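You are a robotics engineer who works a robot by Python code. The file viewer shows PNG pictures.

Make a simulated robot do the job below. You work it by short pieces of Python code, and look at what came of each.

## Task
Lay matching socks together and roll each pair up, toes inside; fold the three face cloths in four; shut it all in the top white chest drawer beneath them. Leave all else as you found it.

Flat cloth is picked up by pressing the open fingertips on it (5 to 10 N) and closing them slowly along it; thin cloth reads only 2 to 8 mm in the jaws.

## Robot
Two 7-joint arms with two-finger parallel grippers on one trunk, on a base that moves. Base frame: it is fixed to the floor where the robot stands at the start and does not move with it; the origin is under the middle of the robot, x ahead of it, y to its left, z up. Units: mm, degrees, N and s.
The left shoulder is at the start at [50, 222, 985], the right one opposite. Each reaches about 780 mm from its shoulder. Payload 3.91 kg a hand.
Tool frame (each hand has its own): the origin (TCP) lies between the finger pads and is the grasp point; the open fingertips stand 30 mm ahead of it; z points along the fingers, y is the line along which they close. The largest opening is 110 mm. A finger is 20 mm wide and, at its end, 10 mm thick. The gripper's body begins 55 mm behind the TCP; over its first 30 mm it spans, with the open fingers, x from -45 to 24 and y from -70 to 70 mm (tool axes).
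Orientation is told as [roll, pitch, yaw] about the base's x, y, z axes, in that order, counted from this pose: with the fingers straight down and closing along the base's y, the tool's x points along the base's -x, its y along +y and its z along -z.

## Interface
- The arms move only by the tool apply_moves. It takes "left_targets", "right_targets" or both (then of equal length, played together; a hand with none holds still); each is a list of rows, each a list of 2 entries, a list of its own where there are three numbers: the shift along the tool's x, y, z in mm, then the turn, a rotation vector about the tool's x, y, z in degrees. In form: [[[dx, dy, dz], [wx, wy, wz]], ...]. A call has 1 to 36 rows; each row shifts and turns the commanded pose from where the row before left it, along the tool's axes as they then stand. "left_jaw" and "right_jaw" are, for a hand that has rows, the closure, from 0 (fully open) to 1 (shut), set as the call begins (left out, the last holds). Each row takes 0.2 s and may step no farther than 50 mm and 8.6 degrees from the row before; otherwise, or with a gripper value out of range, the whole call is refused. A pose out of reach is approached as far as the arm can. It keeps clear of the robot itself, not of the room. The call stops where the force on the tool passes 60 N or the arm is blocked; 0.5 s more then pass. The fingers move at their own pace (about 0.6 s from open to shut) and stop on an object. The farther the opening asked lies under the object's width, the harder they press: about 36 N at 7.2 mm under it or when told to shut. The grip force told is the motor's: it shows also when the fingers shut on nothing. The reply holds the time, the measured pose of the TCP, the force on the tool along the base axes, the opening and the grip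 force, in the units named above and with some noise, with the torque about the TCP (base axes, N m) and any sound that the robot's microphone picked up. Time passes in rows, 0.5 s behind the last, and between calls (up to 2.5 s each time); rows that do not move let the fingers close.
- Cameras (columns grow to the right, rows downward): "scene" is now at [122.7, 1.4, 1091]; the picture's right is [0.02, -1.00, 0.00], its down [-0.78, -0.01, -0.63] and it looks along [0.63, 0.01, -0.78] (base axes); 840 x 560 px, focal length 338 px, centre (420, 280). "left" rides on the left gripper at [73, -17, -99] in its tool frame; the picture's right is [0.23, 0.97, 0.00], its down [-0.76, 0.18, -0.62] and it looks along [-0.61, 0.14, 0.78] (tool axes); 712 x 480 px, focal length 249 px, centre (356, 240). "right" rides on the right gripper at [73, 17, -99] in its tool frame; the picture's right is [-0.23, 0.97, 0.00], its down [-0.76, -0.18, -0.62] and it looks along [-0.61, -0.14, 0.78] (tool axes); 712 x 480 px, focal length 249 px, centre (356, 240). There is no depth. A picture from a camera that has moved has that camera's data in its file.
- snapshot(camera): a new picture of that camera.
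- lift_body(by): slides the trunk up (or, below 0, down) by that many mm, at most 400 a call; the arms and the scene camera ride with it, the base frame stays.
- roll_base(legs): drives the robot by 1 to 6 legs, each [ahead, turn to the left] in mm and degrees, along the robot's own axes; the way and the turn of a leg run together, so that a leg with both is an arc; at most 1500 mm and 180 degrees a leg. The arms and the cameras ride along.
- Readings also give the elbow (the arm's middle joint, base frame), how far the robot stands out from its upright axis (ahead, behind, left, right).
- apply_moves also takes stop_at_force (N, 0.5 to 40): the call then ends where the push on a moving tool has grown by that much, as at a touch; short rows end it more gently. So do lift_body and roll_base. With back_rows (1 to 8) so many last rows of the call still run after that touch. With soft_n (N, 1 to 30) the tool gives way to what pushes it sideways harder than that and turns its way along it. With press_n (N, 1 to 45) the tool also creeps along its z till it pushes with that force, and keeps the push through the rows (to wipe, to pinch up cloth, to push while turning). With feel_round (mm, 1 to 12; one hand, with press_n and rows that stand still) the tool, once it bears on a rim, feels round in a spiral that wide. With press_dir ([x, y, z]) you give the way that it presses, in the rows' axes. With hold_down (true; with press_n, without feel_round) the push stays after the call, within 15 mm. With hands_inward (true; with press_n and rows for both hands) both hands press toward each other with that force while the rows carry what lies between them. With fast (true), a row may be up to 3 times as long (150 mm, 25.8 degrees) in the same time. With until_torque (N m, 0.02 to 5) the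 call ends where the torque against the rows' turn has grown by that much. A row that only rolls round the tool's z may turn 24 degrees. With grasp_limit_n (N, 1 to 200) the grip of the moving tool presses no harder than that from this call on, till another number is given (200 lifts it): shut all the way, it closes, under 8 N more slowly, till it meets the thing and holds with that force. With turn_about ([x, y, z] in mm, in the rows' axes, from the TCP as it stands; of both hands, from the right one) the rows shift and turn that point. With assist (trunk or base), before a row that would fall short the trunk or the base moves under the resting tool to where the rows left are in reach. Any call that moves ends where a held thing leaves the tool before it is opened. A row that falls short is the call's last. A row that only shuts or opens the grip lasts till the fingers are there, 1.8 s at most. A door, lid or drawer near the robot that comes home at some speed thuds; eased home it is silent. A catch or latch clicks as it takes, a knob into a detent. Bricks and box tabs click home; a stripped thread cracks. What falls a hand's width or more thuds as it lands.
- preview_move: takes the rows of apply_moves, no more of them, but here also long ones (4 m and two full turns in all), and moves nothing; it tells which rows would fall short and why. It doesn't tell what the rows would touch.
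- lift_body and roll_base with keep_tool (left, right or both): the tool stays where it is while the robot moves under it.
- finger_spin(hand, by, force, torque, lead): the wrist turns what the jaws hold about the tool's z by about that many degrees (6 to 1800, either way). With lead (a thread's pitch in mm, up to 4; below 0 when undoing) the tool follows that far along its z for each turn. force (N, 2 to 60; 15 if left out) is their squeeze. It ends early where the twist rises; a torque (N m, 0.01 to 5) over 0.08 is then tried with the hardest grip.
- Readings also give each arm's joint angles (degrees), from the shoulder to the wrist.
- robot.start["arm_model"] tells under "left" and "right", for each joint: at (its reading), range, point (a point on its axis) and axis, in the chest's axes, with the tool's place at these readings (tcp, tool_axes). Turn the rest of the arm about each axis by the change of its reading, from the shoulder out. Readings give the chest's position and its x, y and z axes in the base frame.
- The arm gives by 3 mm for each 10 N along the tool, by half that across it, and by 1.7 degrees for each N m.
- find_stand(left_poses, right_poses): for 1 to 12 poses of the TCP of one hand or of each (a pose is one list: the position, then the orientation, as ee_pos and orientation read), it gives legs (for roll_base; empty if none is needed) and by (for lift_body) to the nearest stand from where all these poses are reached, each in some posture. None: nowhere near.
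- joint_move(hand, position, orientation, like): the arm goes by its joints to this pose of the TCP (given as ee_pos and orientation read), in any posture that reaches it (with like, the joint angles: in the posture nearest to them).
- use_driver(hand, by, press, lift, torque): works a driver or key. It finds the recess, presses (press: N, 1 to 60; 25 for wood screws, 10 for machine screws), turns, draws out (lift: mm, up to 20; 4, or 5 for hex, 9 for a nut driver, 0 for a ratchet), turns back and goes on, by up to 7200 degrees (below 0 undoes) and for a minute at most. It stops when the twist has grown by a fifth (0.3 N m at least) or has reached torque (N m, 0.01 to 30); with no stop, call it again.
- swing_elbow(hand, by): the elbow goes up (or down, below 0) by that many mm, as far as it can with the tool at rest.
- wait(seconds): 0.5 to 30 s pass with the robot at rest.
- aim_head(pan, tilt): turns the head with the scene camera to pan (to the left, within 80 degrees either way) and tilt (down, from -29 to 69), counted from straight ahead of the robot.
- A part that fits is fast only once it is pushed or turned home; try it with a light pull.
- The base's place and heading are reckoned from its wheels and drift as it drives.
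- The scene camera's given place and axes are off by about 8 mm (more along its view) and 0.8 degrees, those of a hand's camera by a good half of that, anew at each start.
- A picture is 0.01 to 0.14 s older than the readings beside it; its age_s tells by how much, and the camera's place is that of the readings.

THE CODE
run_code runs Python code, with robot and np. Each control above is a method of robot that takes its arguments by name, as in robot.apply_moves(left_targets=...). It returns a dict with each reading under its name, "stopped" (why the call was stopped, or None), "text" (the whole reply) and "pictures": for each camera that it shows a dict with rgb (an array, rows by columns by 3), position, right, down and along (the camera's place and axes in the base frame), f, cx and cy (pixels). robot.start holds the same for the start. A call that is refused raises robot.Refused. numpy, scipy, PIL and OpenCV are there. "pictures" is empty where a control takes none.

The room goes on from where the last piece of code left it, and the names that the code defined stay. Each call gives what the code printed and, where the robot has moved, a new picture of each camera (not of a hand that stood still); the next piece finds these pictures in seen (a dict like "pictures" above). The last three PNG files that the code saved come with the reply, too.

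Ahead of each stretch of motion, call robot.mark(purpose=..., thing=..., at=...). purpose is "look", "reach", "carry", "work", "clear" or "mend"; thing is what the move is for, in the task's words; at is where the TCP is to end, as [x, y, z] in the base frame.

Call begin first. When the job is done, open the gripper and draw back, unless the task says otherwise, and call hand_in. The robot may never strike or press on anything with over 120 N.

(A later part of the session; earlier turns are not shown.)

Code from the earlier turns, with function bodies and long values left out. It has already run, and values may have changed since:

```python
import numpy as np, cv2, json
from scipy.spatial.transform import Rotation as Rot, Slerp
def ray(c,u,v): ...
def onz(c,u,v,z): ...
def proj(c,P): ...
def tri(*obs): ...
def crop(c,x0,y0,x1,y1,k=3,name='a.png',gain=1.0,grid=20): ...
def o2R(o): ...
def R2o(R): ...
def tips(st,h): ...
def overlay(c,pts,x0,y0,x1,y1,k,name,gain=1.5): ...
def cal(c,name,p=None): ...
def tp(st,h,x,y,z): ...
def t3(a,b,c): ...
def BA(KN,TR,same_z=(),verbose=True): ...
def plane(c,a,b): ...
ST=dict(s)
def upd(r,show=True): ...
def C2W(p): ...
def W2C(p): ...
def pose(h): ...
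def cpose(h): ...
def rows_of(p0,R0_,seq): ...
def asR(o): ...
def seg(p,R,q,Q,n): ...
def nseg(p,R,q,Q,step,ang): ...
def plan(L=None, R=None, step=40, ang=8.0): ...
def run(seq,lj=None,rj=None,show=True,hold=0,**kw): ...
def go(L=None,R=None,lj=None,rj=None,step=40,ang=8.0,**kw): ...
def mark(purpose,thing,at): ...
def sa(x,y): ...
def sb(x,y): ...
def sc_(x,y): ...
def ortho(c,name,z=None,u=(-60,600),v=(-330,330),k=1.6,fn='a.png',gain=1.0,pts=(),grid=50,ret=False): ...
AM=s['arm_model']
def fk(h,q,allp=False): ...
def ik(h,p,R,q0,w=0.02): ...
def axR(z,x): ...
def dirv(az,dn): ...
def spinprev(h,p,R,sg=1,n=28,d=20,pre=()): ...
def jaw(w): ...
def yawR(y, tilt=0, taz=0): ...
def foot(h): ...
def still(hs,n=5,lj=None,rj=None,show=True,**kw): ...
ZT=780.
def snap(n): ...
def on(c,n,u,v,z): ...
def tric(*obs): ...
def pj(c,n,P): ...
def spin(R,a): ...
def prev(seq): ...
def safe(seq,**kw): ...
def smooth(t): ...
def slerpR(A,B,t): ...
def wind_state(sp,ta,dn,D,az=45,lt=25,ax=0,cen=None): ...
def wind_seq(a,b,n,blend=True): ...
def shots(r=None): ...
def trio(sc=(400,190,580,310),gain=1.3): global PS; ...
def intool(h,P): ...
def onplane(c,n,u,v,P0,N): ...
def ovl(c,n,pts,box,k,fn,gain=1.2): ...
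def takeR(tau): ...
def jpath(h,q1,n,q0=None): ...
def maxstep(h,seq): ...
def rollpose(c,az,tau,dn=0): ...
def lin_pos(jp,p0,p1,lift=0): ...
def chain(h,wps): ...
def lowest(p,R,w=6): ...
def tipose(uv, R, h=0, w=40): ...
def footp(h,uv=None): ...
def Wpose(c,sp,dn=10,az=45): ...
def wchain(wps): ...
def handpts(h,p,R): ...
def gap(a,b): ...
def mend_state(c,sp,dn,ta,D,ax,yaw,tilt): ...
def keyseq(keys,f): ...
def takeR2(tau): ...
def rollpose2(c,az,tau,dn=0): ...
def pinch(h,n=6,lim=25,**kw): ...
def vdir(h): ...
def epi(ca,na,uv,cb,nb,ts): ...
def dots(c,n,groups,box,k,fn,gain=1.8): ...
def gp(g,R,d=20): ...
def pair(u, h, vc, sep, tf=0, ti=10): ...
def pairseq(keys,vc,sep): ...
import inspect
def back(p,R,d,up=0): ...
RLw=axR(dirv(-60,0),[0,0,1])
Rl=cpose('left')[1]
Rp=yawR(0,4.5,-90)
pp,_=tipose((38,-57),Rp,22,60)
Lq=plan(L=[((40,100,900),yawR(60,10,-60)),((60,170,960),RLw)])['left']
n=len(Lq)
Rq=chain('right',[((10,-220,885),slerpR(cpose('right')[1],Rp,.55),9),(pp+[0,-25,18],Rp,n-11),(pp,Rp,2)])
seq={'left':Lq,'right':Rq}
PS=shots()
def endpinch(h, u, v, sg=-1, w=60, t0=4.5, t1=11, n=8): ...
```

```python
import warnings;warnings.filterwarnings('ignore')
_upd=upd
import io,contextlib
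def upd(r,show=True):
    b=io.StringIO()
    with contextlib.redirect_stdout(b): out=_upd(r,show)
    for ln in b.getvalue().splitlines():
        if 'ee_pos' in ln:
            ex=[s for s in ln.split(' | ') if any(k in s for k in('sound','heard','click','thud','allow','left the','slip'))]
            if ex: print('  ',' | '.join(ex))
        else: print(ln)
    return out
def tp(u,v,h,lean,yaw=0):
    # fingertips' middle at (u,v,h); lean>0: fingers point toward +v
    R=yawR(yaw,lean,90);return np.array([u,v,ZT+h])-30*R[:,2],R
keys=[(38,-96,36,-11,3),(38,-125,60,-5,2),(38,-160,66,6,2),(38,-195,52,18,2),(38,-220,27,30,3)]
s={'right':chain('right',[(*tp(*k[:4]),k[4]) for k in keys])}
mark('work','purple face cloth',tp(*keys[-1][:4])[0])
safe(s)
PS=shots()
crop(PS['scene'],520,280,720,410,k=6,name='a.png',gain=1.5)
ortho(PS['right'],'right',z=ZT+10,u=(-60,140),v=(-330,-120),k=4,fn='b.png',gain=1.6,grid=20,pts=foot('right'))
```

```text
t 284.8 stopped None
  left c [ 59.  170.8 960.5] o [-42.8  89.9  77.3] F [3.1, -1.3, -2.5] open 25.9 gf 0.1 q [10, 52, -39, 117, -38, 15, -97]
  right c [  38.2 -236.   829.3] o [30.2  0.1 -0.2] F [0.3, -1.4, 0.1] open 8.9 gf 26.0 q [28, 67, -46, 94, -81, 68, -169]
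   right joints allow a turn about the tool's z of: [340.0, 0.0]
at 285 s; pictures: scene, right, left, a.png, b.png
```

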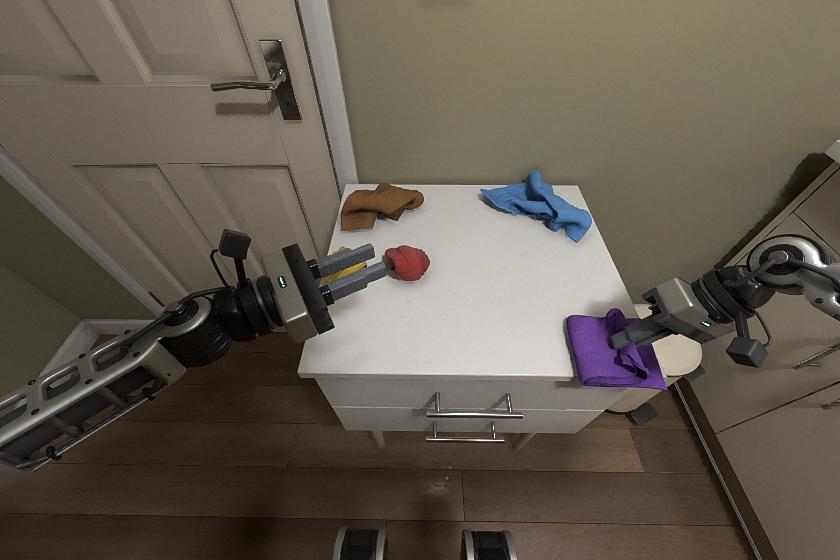

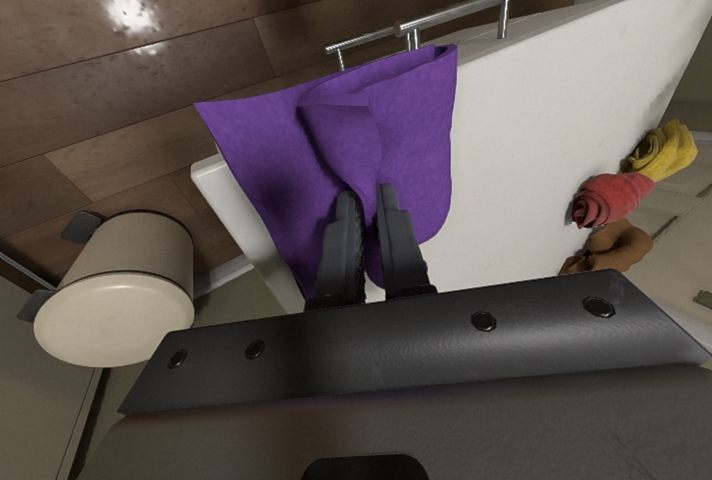

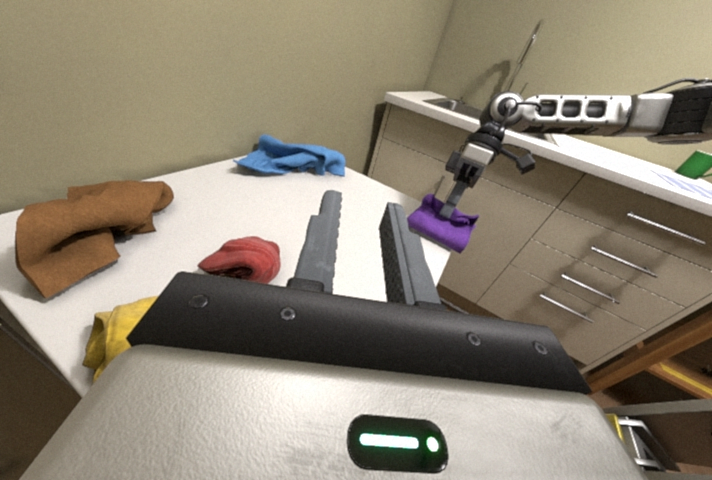

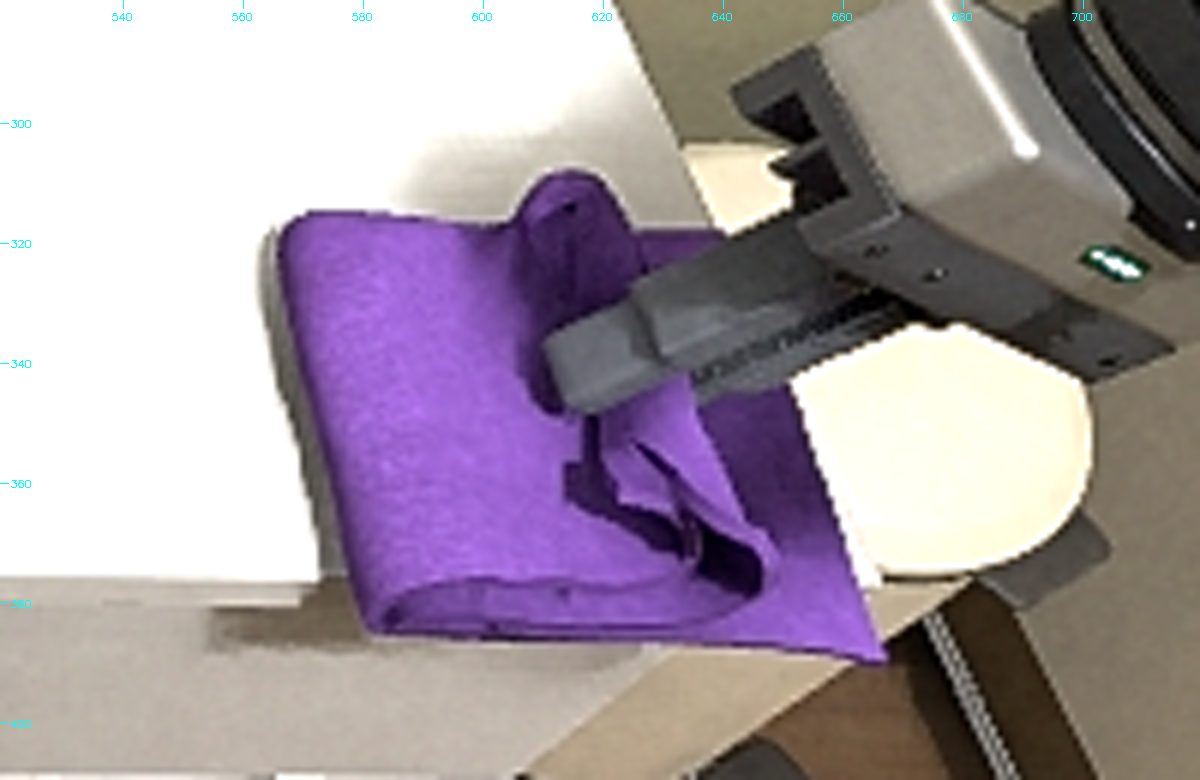

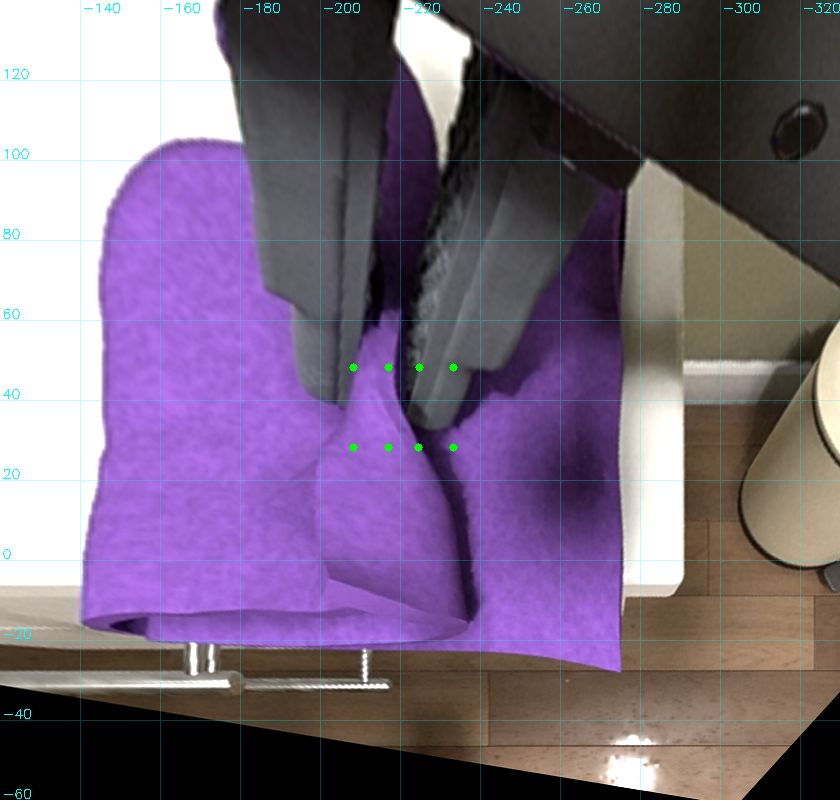

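```python
crop(PS['right'],180,20,480,240,k=4,name='a.png',gain=1.7)
crop(PS['left'],395,180,495,260,k=10,name='b.png',gain=1.4,grid=10)
print(tric((PS['scene'],'scene',667,389),(PS['right'],'right',195,103)))
print(tric((PS['scene'],'scene',581.5,383),(PS['right'],'right',457,47)))
print(tric((PS['scene'],'scene',649,373),(PS['right'],'right',299,104)))
print([on(PS['scene'],'scene',566,322,z) for z in(785,795,805)])
```

```text
(array([ -27.4, -274.3,  789.6]), [0.4, 0.4])
(array([ -18.9, -147.8,  795.4]), [2.9, 2.9])
(array([ -15.9, -242. ,  812.9]), [3.1, 3.1])
[array([  90.5, -157. ,  785. ]), array([  84.2, -152.1,  795. ]), array([  77.9, -147.3,  805. ])]
at 285 s; pictures: a.png, b.png
```

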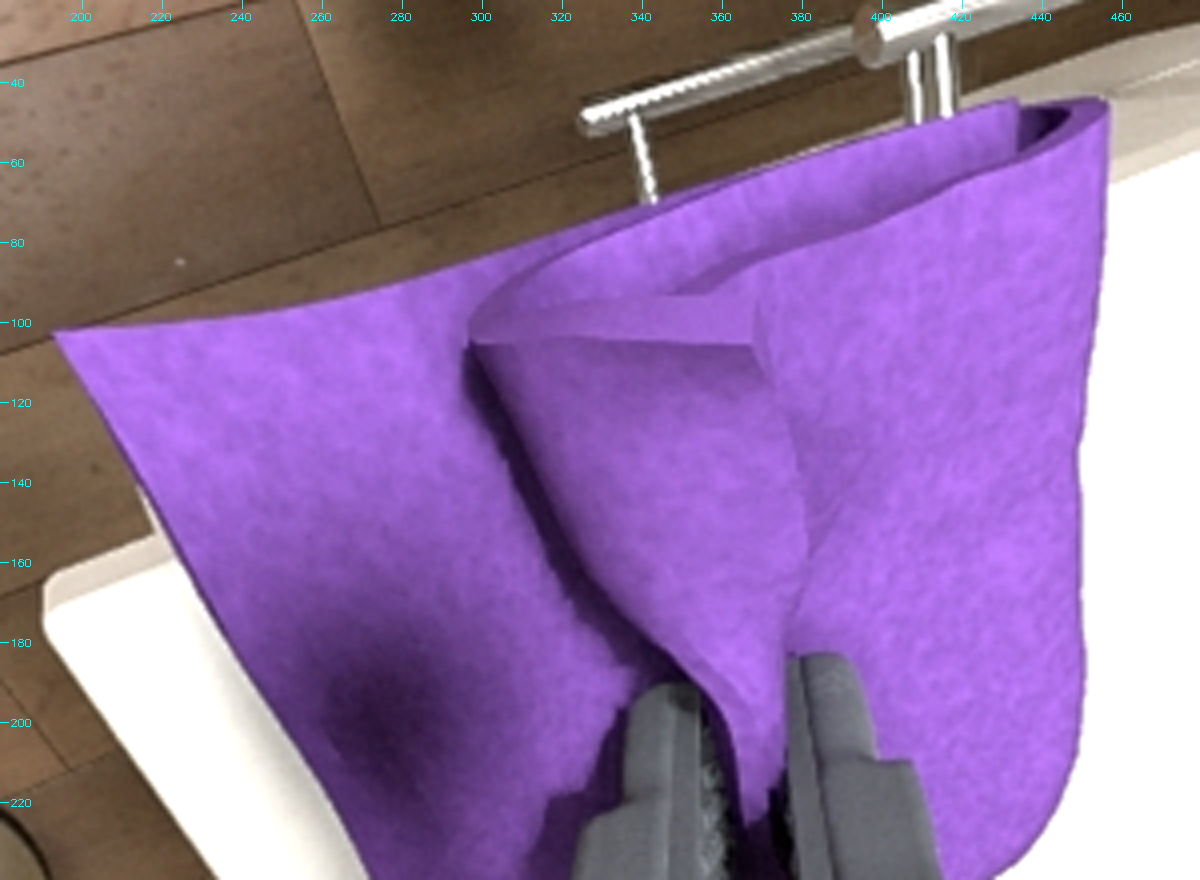

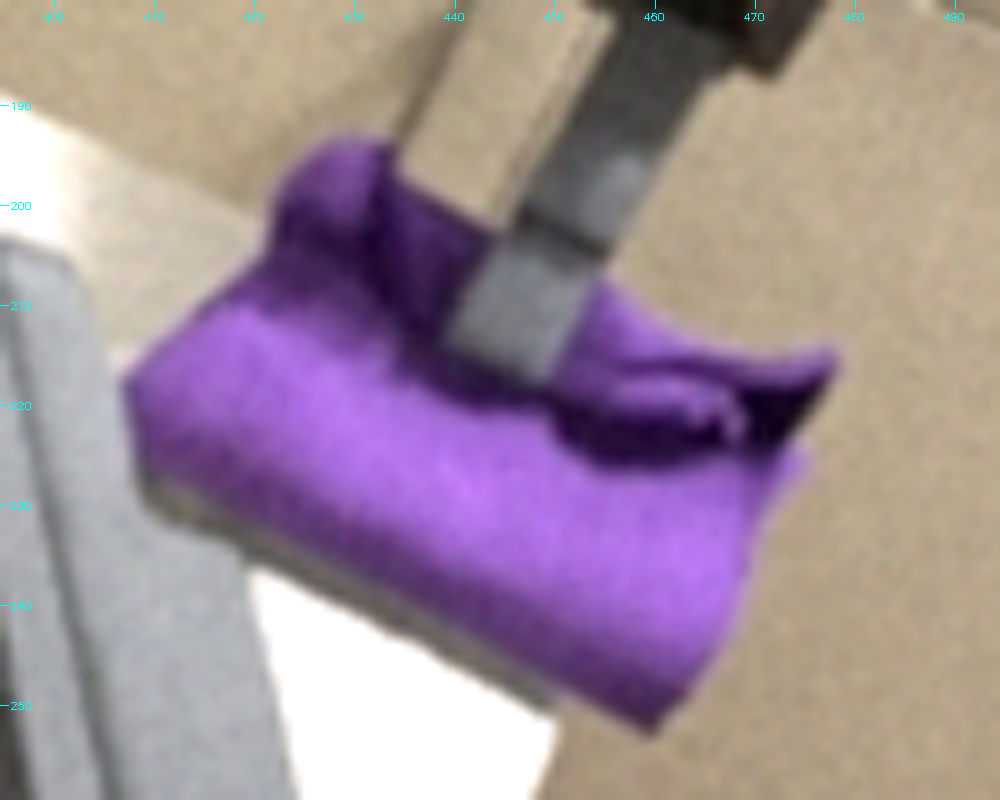

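```python
s={'right':chain('right',[(*tp(38,-227,26,29),2)])}
safe(s,show=False)
s={'right':chain('right',[(*tp(38,-236,27,27,-1),2),(*tp(38,-265,28,22,-3),3),(*tp(38,-305,32,15,-8),3),(*tp(45,-325,70,10,-15),2)])}
mark('clear','purple face cloth',tp(45,-325,70,10,-15)[0])
safe(s,rj=jaw(36))
PS=shots()
crop(PS['scene'],520,280,720,410,k=6,name='a.png',gain=1.5)
```

```text
t 288.0 stopped None
  left c [ 59.1 170.6 960.4] o [-33.7  89.9  86.5] F [3.1, -1.2, -2.4] open 25.9 gf 0.1 q [10, 52, -39, 117, -38, 15, -97]
  right c [  44.6 -330.   880. ] o [  9.6   2.7 -15. ] F [1.3, 0.3, 0.5] open 35.8 gf 0.0 q [37, 74, -46, 95, -94, 81, -150]
   right joints allow a turn about the tool's z of: [320.0, -20.0]
at 288 s; pictures: scene, right, left, a.png
```

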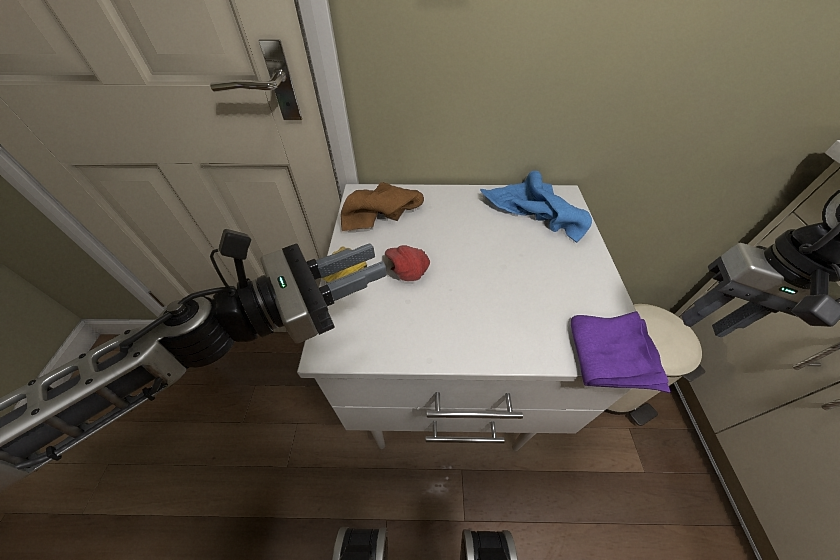

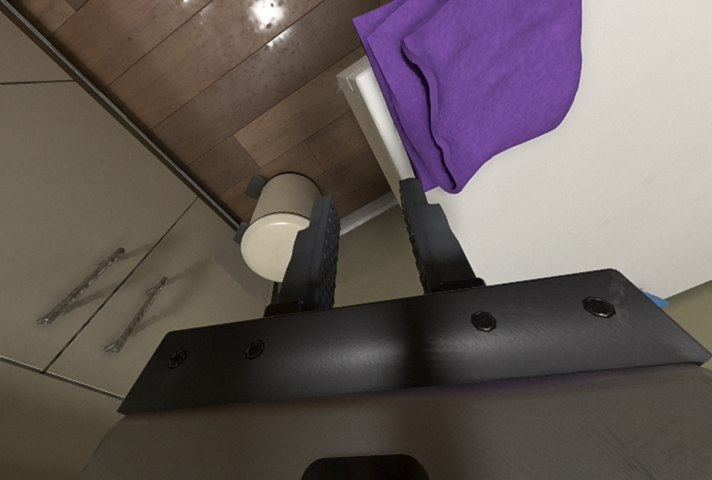

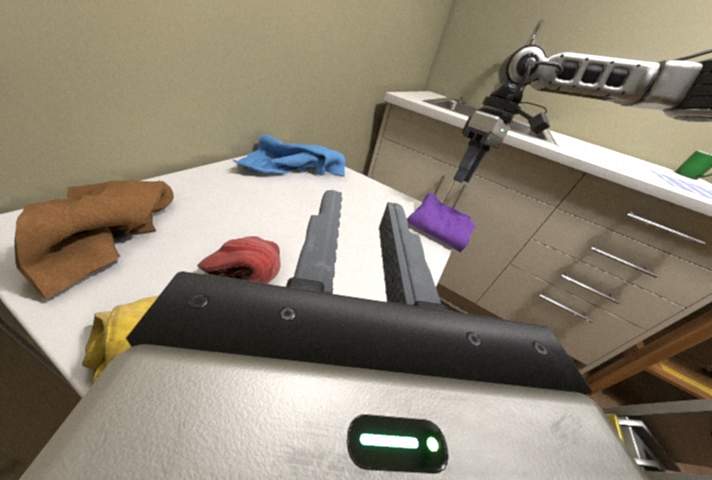

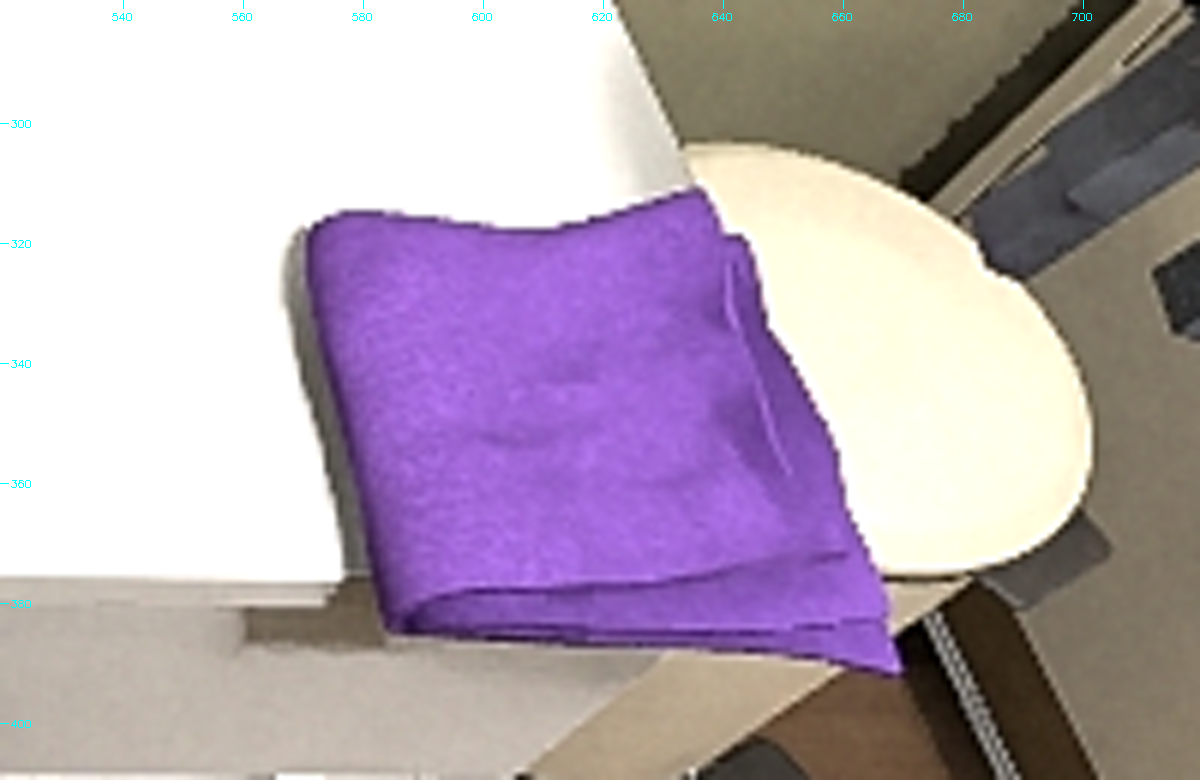

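```python
ims=[snap('scene')['rgb'].astype(float) for _ in range(4)]
c=dict(PS['scene']);c['rgb']=np.mean(ims,0).astype(np.uint8)
crop(c,470,160,610,255,k=9,name='a.png',gain=1.4,grid=10)
ortho(c,'scene',z=ZT+4,u=(240,560),v=(-320,-20),k=3.5,fn='b.png',gain=1.3,grid=20)
crop(PS['left'],225,125,355,190,k=9,name='c.png',gain=1.1,grid=10)
```

```text
at 288 s; pictures: a.png, b.png, c.png
```

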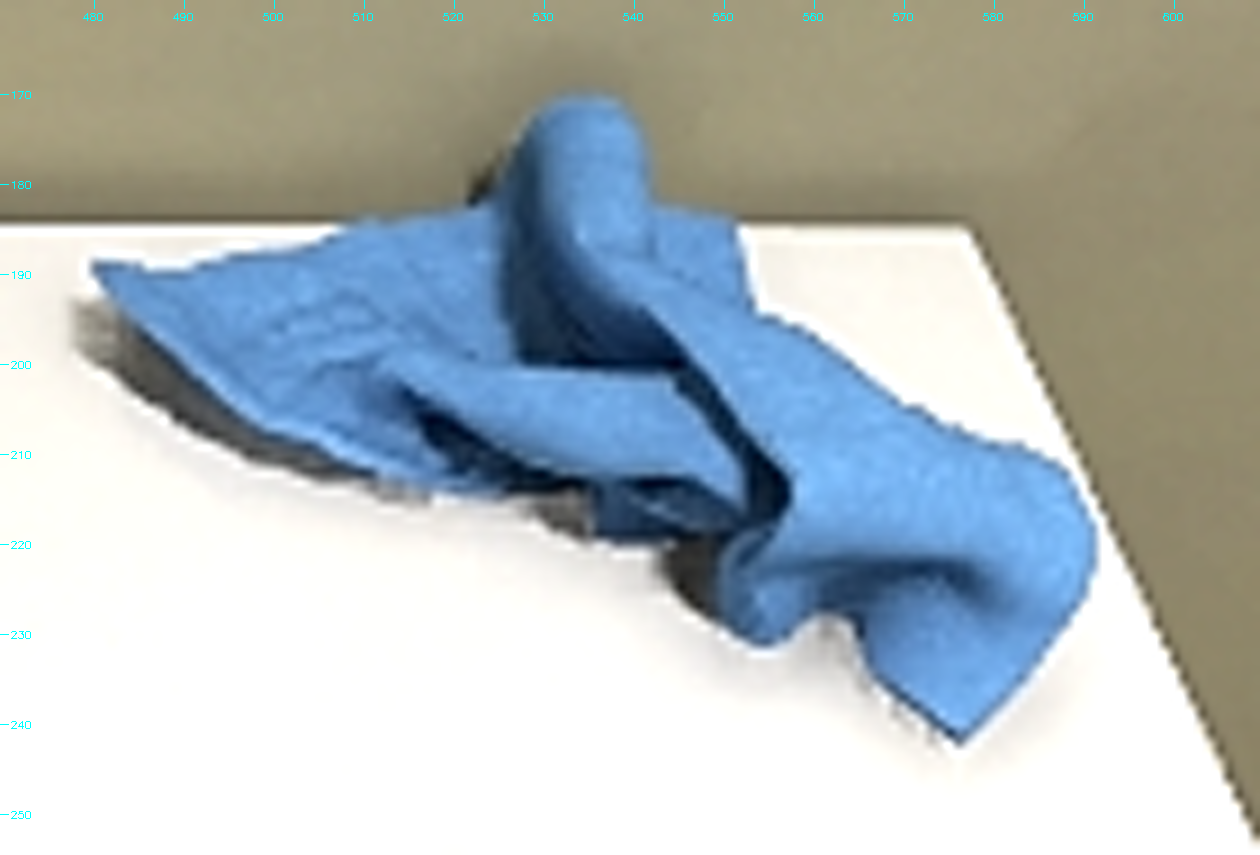

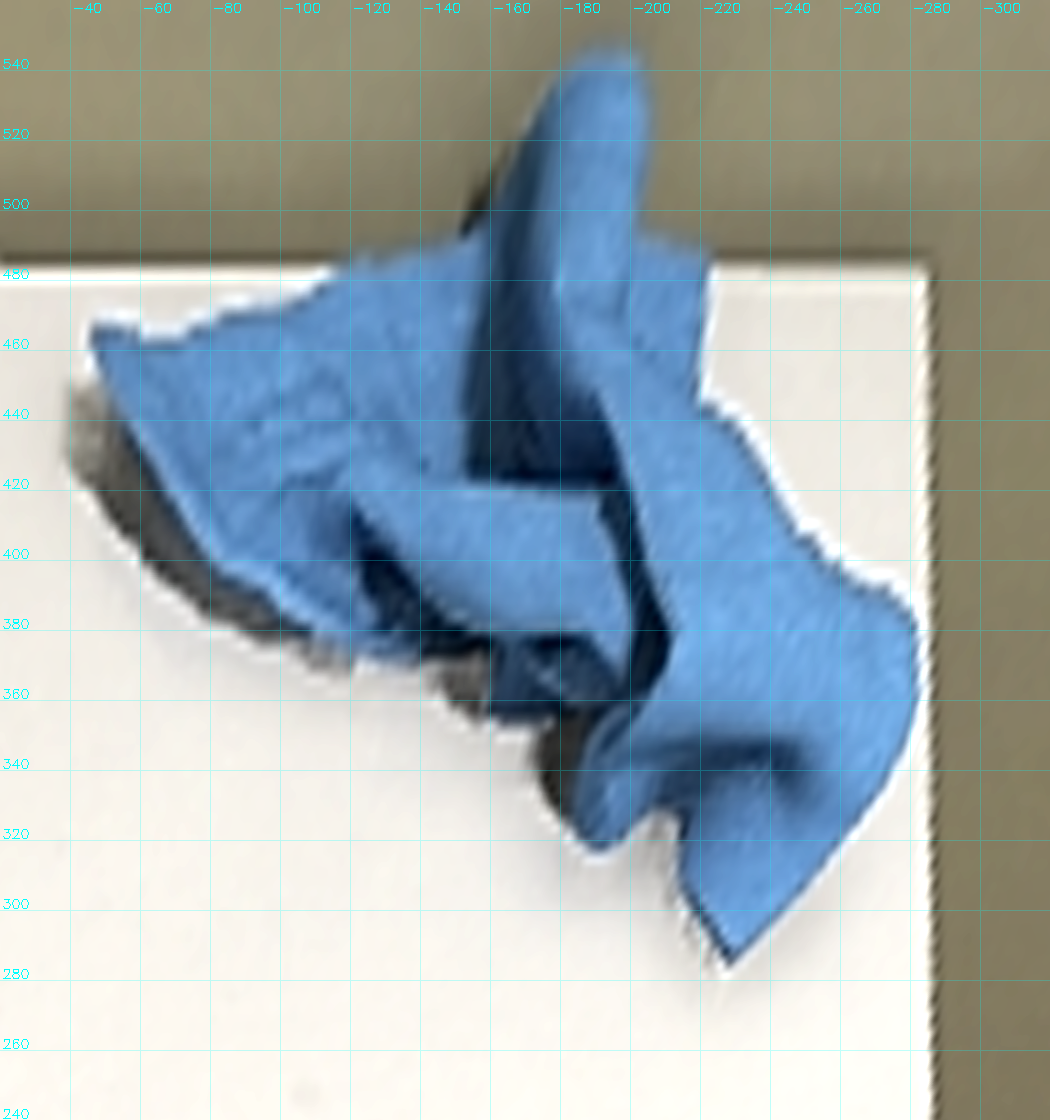

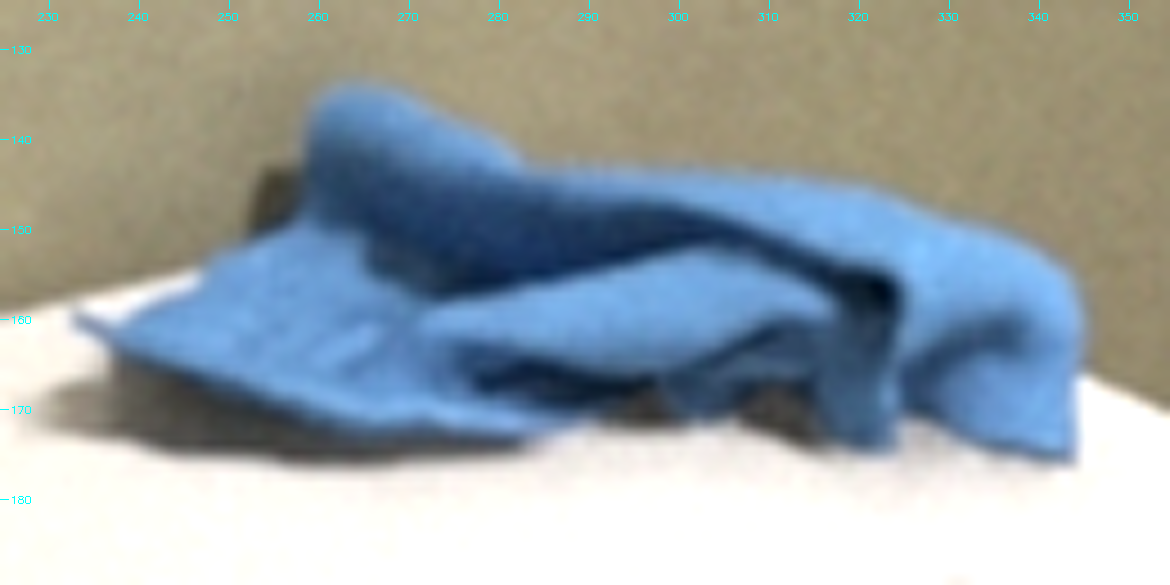

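```python
Rb=yawR(-185,29,-5)
pb,_=tipose((322,-237),Rb,0,60)
pa=pb-38*Rb[:,2]
R0=cpose('right')[1]
Rq=chain('right',[((130,-310,900),yawR(-100,14,0),12),(pa,Rb,13)])
print(maxstep('right',Rq),min(lowest(*a,60) for a in Rq),prev({'right':Rq+[(pb,Rb)]}))
mark('reach','blue face cloth',pb)
safe({'right':Rq},rj=jaw(60))
PS=shots()
ortho(PS['right'],'right',z=ZT+4,u=(240,440),v=(-320,-140),k=4,fn='a.png',gain=1.4,grid=20,pts=[f+38*Rb[:,2] for f in foot('right')])
```

```text
(np.float64(14.223108336057924), np.float64(7.08165740863324)) 813.235548871297 True
t 293.4 stopped None
  left c [ 59.1 170.7 960.5] o [176.3  87.3 -64. ] F [2.3, -1.2, -2.1] open 25.9 gf 0.1 q [10, 52, -39, 117, -38, 15, -97]
  right c [ 257.6 -180.2  829. ] o [  12.2   32.3 -163. ] F [0.5, 1.3, 1.2] open 59.8 gf 0.1 q [41, 27, -38, 72, -153, 67, 12]
   right joints allow a turn about the tool's z of: [170.0, -210.0]
at 293 s; pictures: scene, right, left, a.png
```

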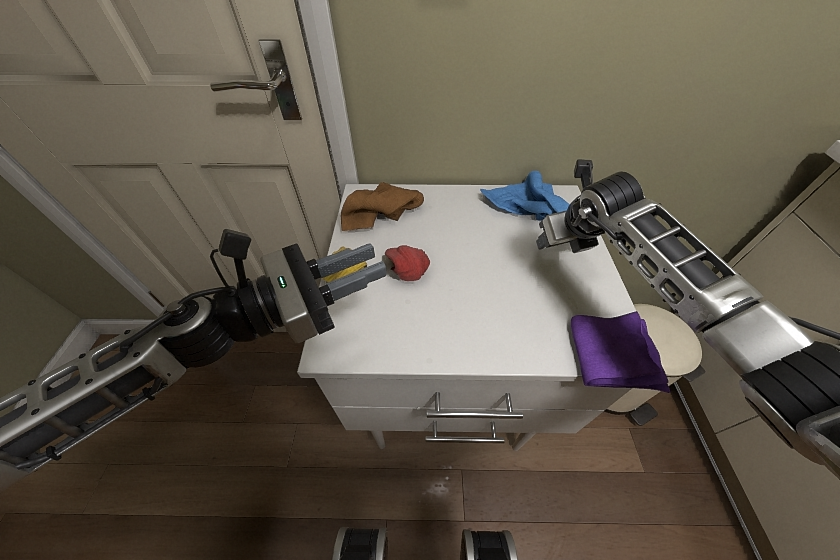

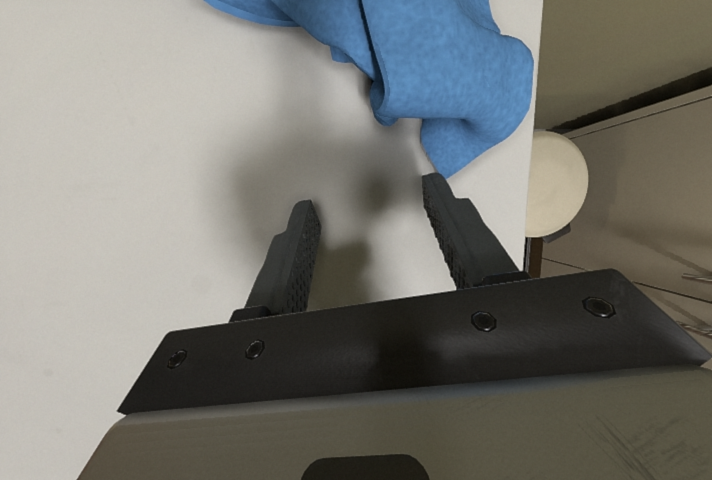

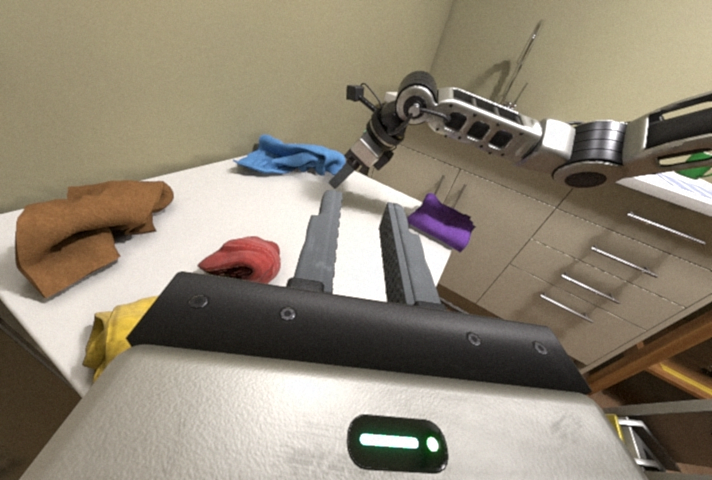

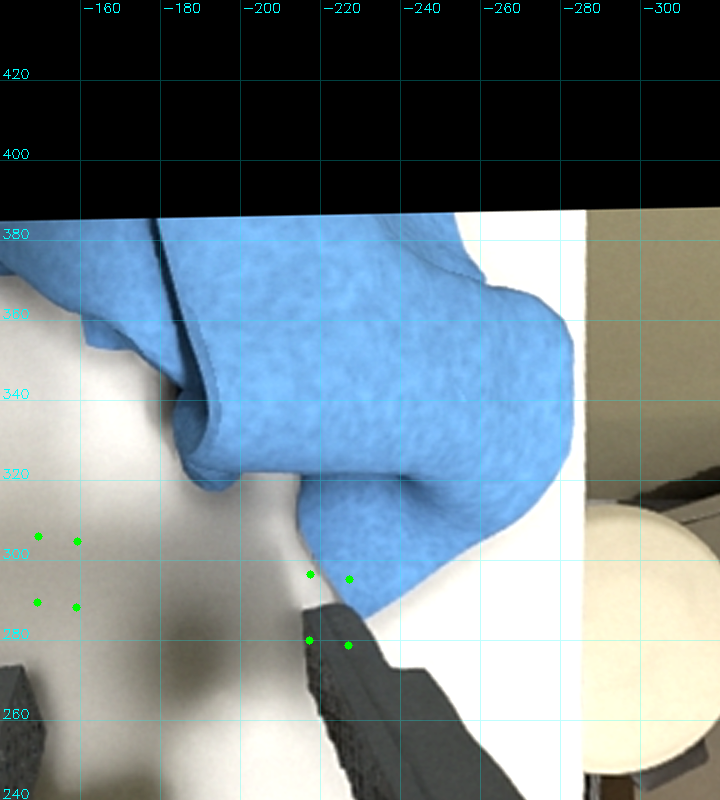

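```python
print(ST.get('text'))
print(pa,R2o(Rb),Rq[-1][0])
```

```text
time: 293.4
left_ee_pos: [498.3, 184.3, 960.5]
left_orientation: [-36.8, 89.9, 95.3]
left_ft_force: [2.3, -1.2, -2.1]
left_ft_torque: [0.18, -0.34, -0.38]
left_opening: 25.9
left_gripper_force: 0.1
left_joint angles: [10.1, 51.5, -38.9, 116.9, -37.9, 15.1, -97.1]
left_elbow: [122.0, 469.0, 984.0]
right_ee_pos: [765.4, -117.7, 829.0]
right_orientation: [11.3, 29.6, -151.9]
right_ft_force: [0.5, 1.3, 1.2]
right_ft_torque: [-0.19, -0.01, -0.21]
right_opening: 59.8
right_gripper_force: 0.1
right_joint angles: [41.3, 27.2, -38.2, 72.2, -152.8, 67.4, 11.8]
right_elbow: [421.0, -280.0, 981.0]
right joints allow a turn about the tool's z of: [170.0, -210.0]
trunk travel left (down, up): [-415.0, 67.0]
robot x, y, heading: [117.3, 12.0, 12.0]
stands out: [640.0, 290.0, 520.0, 420.0]
chest position: [115.5, 11.1, 1173.5]
chest axes: [[0.9791, 0.2034, 0.0], [-0.2034, 0.9791, 0.0], [0.0, 0.0, 1.0]]
head pan, tilt: [1.0, 50.9]
[ 289.2 -234.1  844.3] [  -1.2   30.6 -167.5] [ 289.2 -234.1  844.3]
at 293 s; pictures: none, as the robot has not moved
```

```python
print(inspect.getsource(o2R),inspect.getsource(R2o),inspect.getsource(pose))
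R0=np.diag([-1.,1.,-1.])
import types,dis
dep={}
for k,f in list(globals().items()):
    if isinstance(f,types.FunctionType) and f.__globals__ is globals():
        def names(co):
            out={i.argval for i in dis.get_instructions(co) if i.opname=='LOAD_GLOBAL'}
            for c_ in co.co_consts:
                if isinstance(c_,types.CodeType): out|=names(c_)
            return out
        for n_ in names(f.__code__):
            if n_ in globals() and not callable(globals()[n_]) and not isinstance(globals()[n_],types.ModuleType): dep.setdefault(n_,[]).append(k)
print(dep)
print(R2o(Rb),R2o(cpose('right')[1]),cpose('right')[0],R2o(cpose('left')[1]))
print(fk('right',ST['right_joint angles']),cpose('right'))
```

```text
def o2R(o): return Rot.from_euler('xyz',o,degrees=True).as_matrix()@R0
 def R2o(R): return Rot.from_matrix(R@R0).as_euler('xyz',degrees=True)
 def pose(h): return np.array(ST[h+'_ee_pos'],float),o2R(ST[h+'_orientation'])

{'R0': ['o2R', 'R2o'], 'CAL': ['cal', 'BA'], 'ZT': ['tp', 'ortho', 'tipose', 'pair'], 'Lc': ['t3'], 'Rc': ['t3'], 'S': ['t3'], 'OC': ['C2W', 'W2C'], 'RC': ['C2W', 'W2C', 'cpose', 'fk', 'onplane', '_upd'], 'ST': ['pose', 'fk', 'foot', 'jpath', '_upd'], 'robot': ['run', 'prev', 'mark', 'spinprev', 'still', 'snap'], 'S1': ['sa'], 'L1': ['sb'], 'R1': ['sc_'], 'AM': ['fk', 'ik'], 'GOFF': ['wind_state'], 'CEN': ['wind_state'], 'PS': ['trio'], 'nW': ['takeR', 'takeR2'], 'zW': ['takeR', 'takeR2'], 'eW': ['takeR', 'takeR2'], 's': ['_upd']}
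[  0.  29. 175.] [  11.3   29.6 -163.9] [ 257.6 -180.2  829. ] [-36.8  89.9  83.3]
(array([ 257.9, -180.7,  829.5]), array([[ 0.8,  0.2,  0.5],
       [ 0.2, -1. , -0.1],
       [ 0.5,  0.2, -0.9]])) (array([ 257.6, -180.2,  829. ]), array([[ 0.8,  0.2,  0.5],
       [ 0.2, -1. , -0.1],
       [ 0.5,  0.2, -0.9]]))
at 293 s; pictures: none, as the robot has not moved
```

```python
def o2R(o,_R=np.diag([-1.,1.,-1.])): return Rot.from_euler('xyz',o,degrees=True).as_matrix()@_R
def R2o(R,_R=np.diag([-1.,1.,-1.])): return Rot.from_matrix(R@_R).as_euler('xyz',degrees=True)
STD=set(robot.start.keys())
def upd(r,show=True):
    for k,v in r.items():
        if k!='pictures':ST[k]=v
    ex=[l for l in r['text'].split('\n') if l.split(':')[0].strip() not in STD and 'mean force' not in l and 'joints allow' not in l]
    if show or r.get('stopped'):
        print('t',r.get('time'),'stopped',r.get('stopped'))
        for h in('left','right'):
            if h+'_ee_pos' in r:
                p,R=cpose(h)
                print(' ',h,'c',p,'o',R2o(R),'F',r.get(h+'_ft_force'),'open',r.get(h+'_opening'),'gf',r.get(h+'_gripper_force'),'q',np.round(r.get(h+'_joint angles')).astype(int).tolist())
    if ex:print('  ',' | '.join(ex))
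    return r
Rb=yawR(-180,29,-3)
pb,_=tipose((314,-239),Rb,2,60)
sq={'right':chain('right',[(pb-26*Rb[:,2]+[0,8,0],Rb,4),(pb,Rb,3)])}
mark('reach','blue face cloth',pb)
safe(sq)
r=pinch('right',6,25,press_dir=vdir('right'))
```

```text
t 295.2 stopped None
  left c [ 59.1 170.6 960.4] o [-33.8  89.9  86.3] F [2.3, -1.2, -2.1] open 25.9 gf 0.1 q [10, 52, -39, 117, -38, 15, -97]
  right c [ 298.8 -238.5  814.5] o [   1.8   29.  -179.4] F [1.1, 2.3, -0.5] open 59.8 gf 0.2 q [50, 23, -34, 48, -146, 59, 7]
t 299.1 stopped None
  left c [ 58.6 170.9 960.7] o [-68.6  89.9  51.5] F [2.3, -0.7, -1.6] open 25.9 gf 0.0 q [10, 52, -39, 117, -38, 15, -97]
  right c [ 298.9 -236.8  811.2] o [   1.7   29.4 -179.4] F [0.3, 2.2, 6.4] open 4.8 gf 22.7 q [50, 23, -34, 47, -146, 58, 7]
at 299 s; pictures: scene, right, left
```

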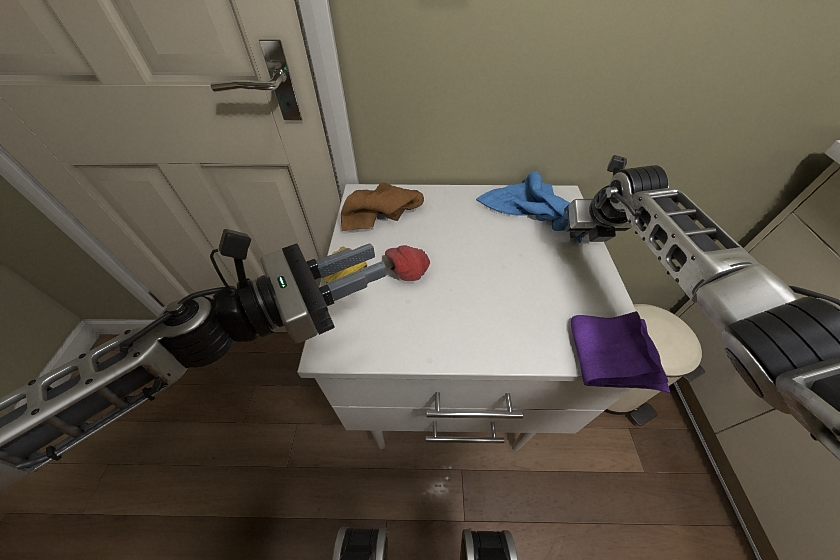

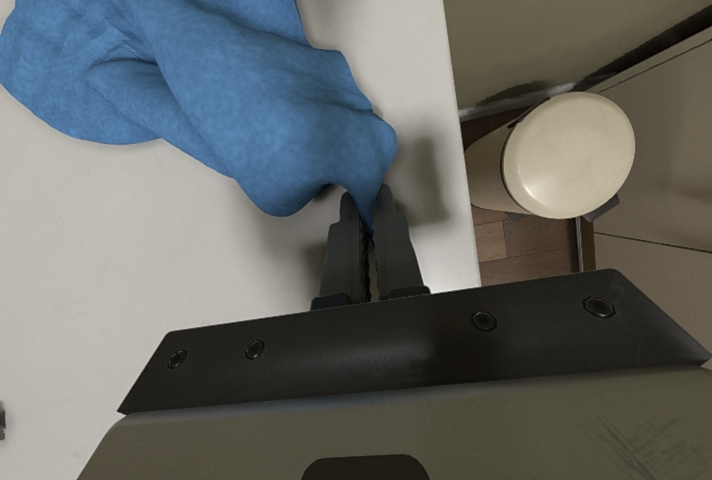

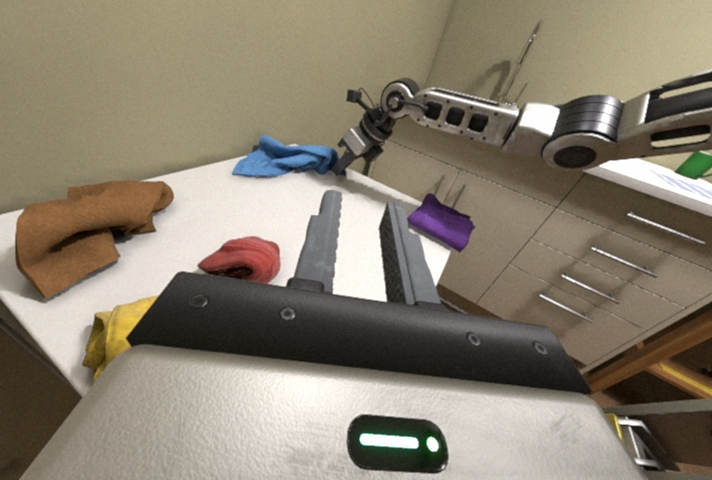

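```python
Rh=yawR(-180,10,0)
sq={'right':chain('right',[((292,-215,900),yawR(-180,27,0),4),((265,-170,1060),yawR(-180,22,0),6),((200,-135,1160),yawR(-180,15,0),5),((125,-110,1180),Rh,5)])}
mark('carry','blue face cloth',(125,-110,1180))
safe(sq,hold=2)
PS=shots()
crop(PS['scene'],440,40,680,300,k=4,name='a.png',gain=1.3)
```

```text
t 303.8 stopped None
  left c [ 59.1 170.7 960.2] o [-38.1  89.9  82. ] F [2.0, -2.3, -0.2] open 25.9 gf 0.0 q [10, 52, -39, 117, -38, 15, -97]
  right c [ 127.7 -109.5 1177.5] o [  0.    9.7 179.7] F [1.2, 1.2, -0.2] open 4.8 gf 21.6 q [101, 37, -68, 90, -89, 112, 53]
at 304 s; pictures: scene, right, left, a.png
```

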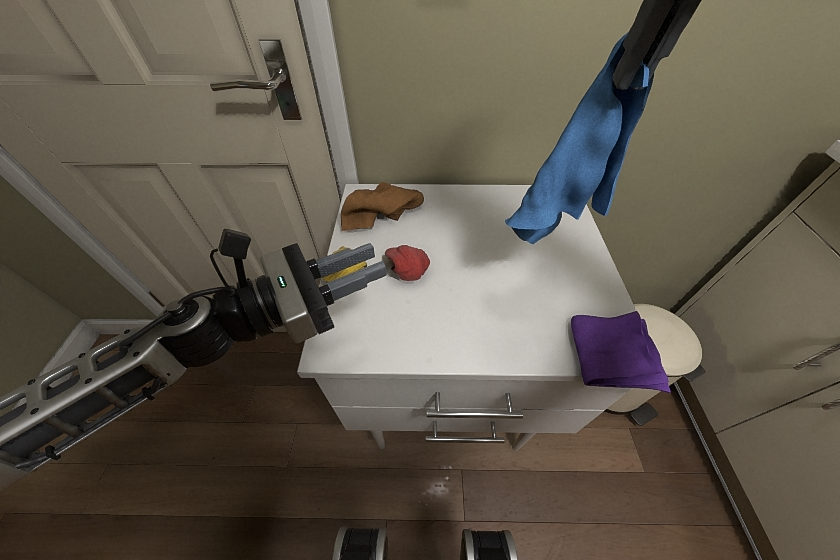

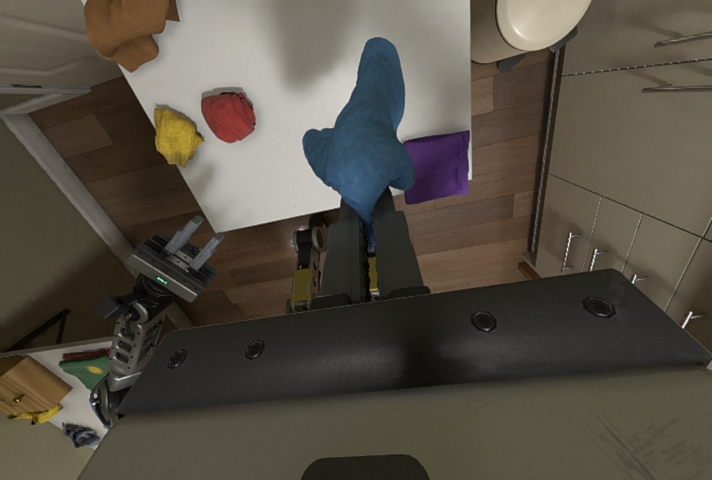

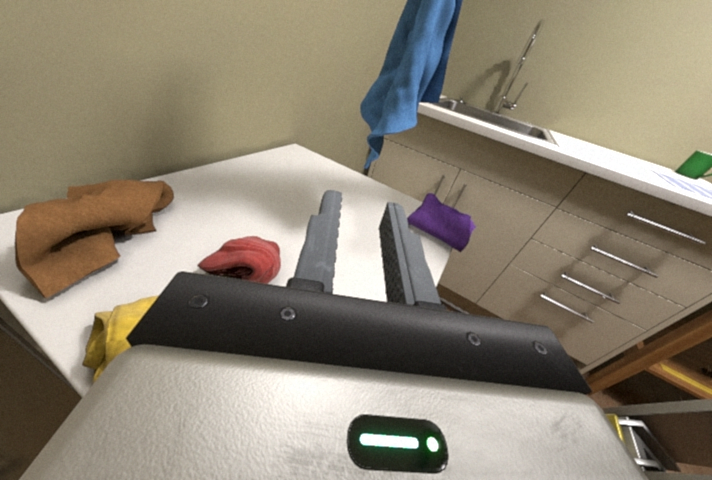

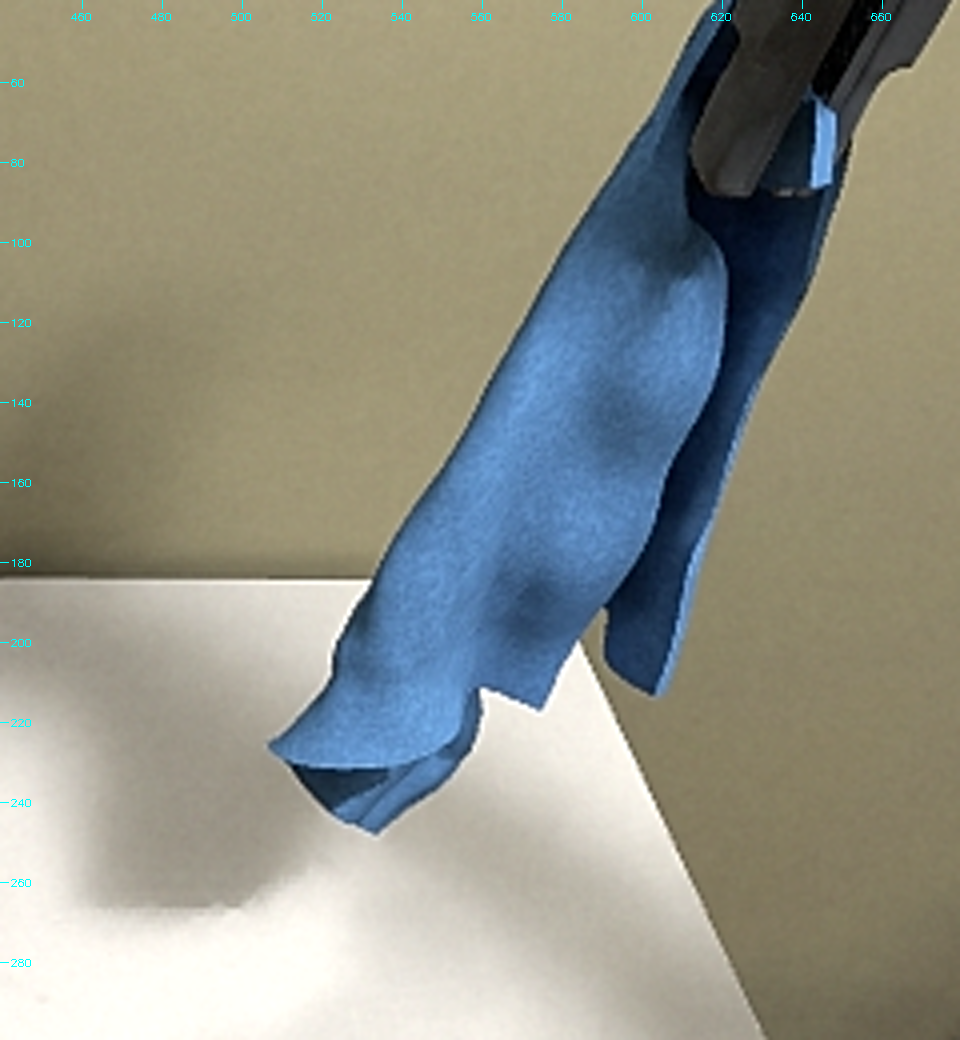

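```python
PS=shots()
crop(PS['scene'],490,130,640,260,k=8,name='a.png',gain=1.4,grid=10)
crop(PS['left'],345,0,485,185,k=6,name='b.png',gain=1.2,grid=10)
crop(PS['right'],280,20,440,270,k=4,name='c.png',gain=1.7,grid=10)
```

```text
at 307 s; pictures: a.png, b.png, c.png
```

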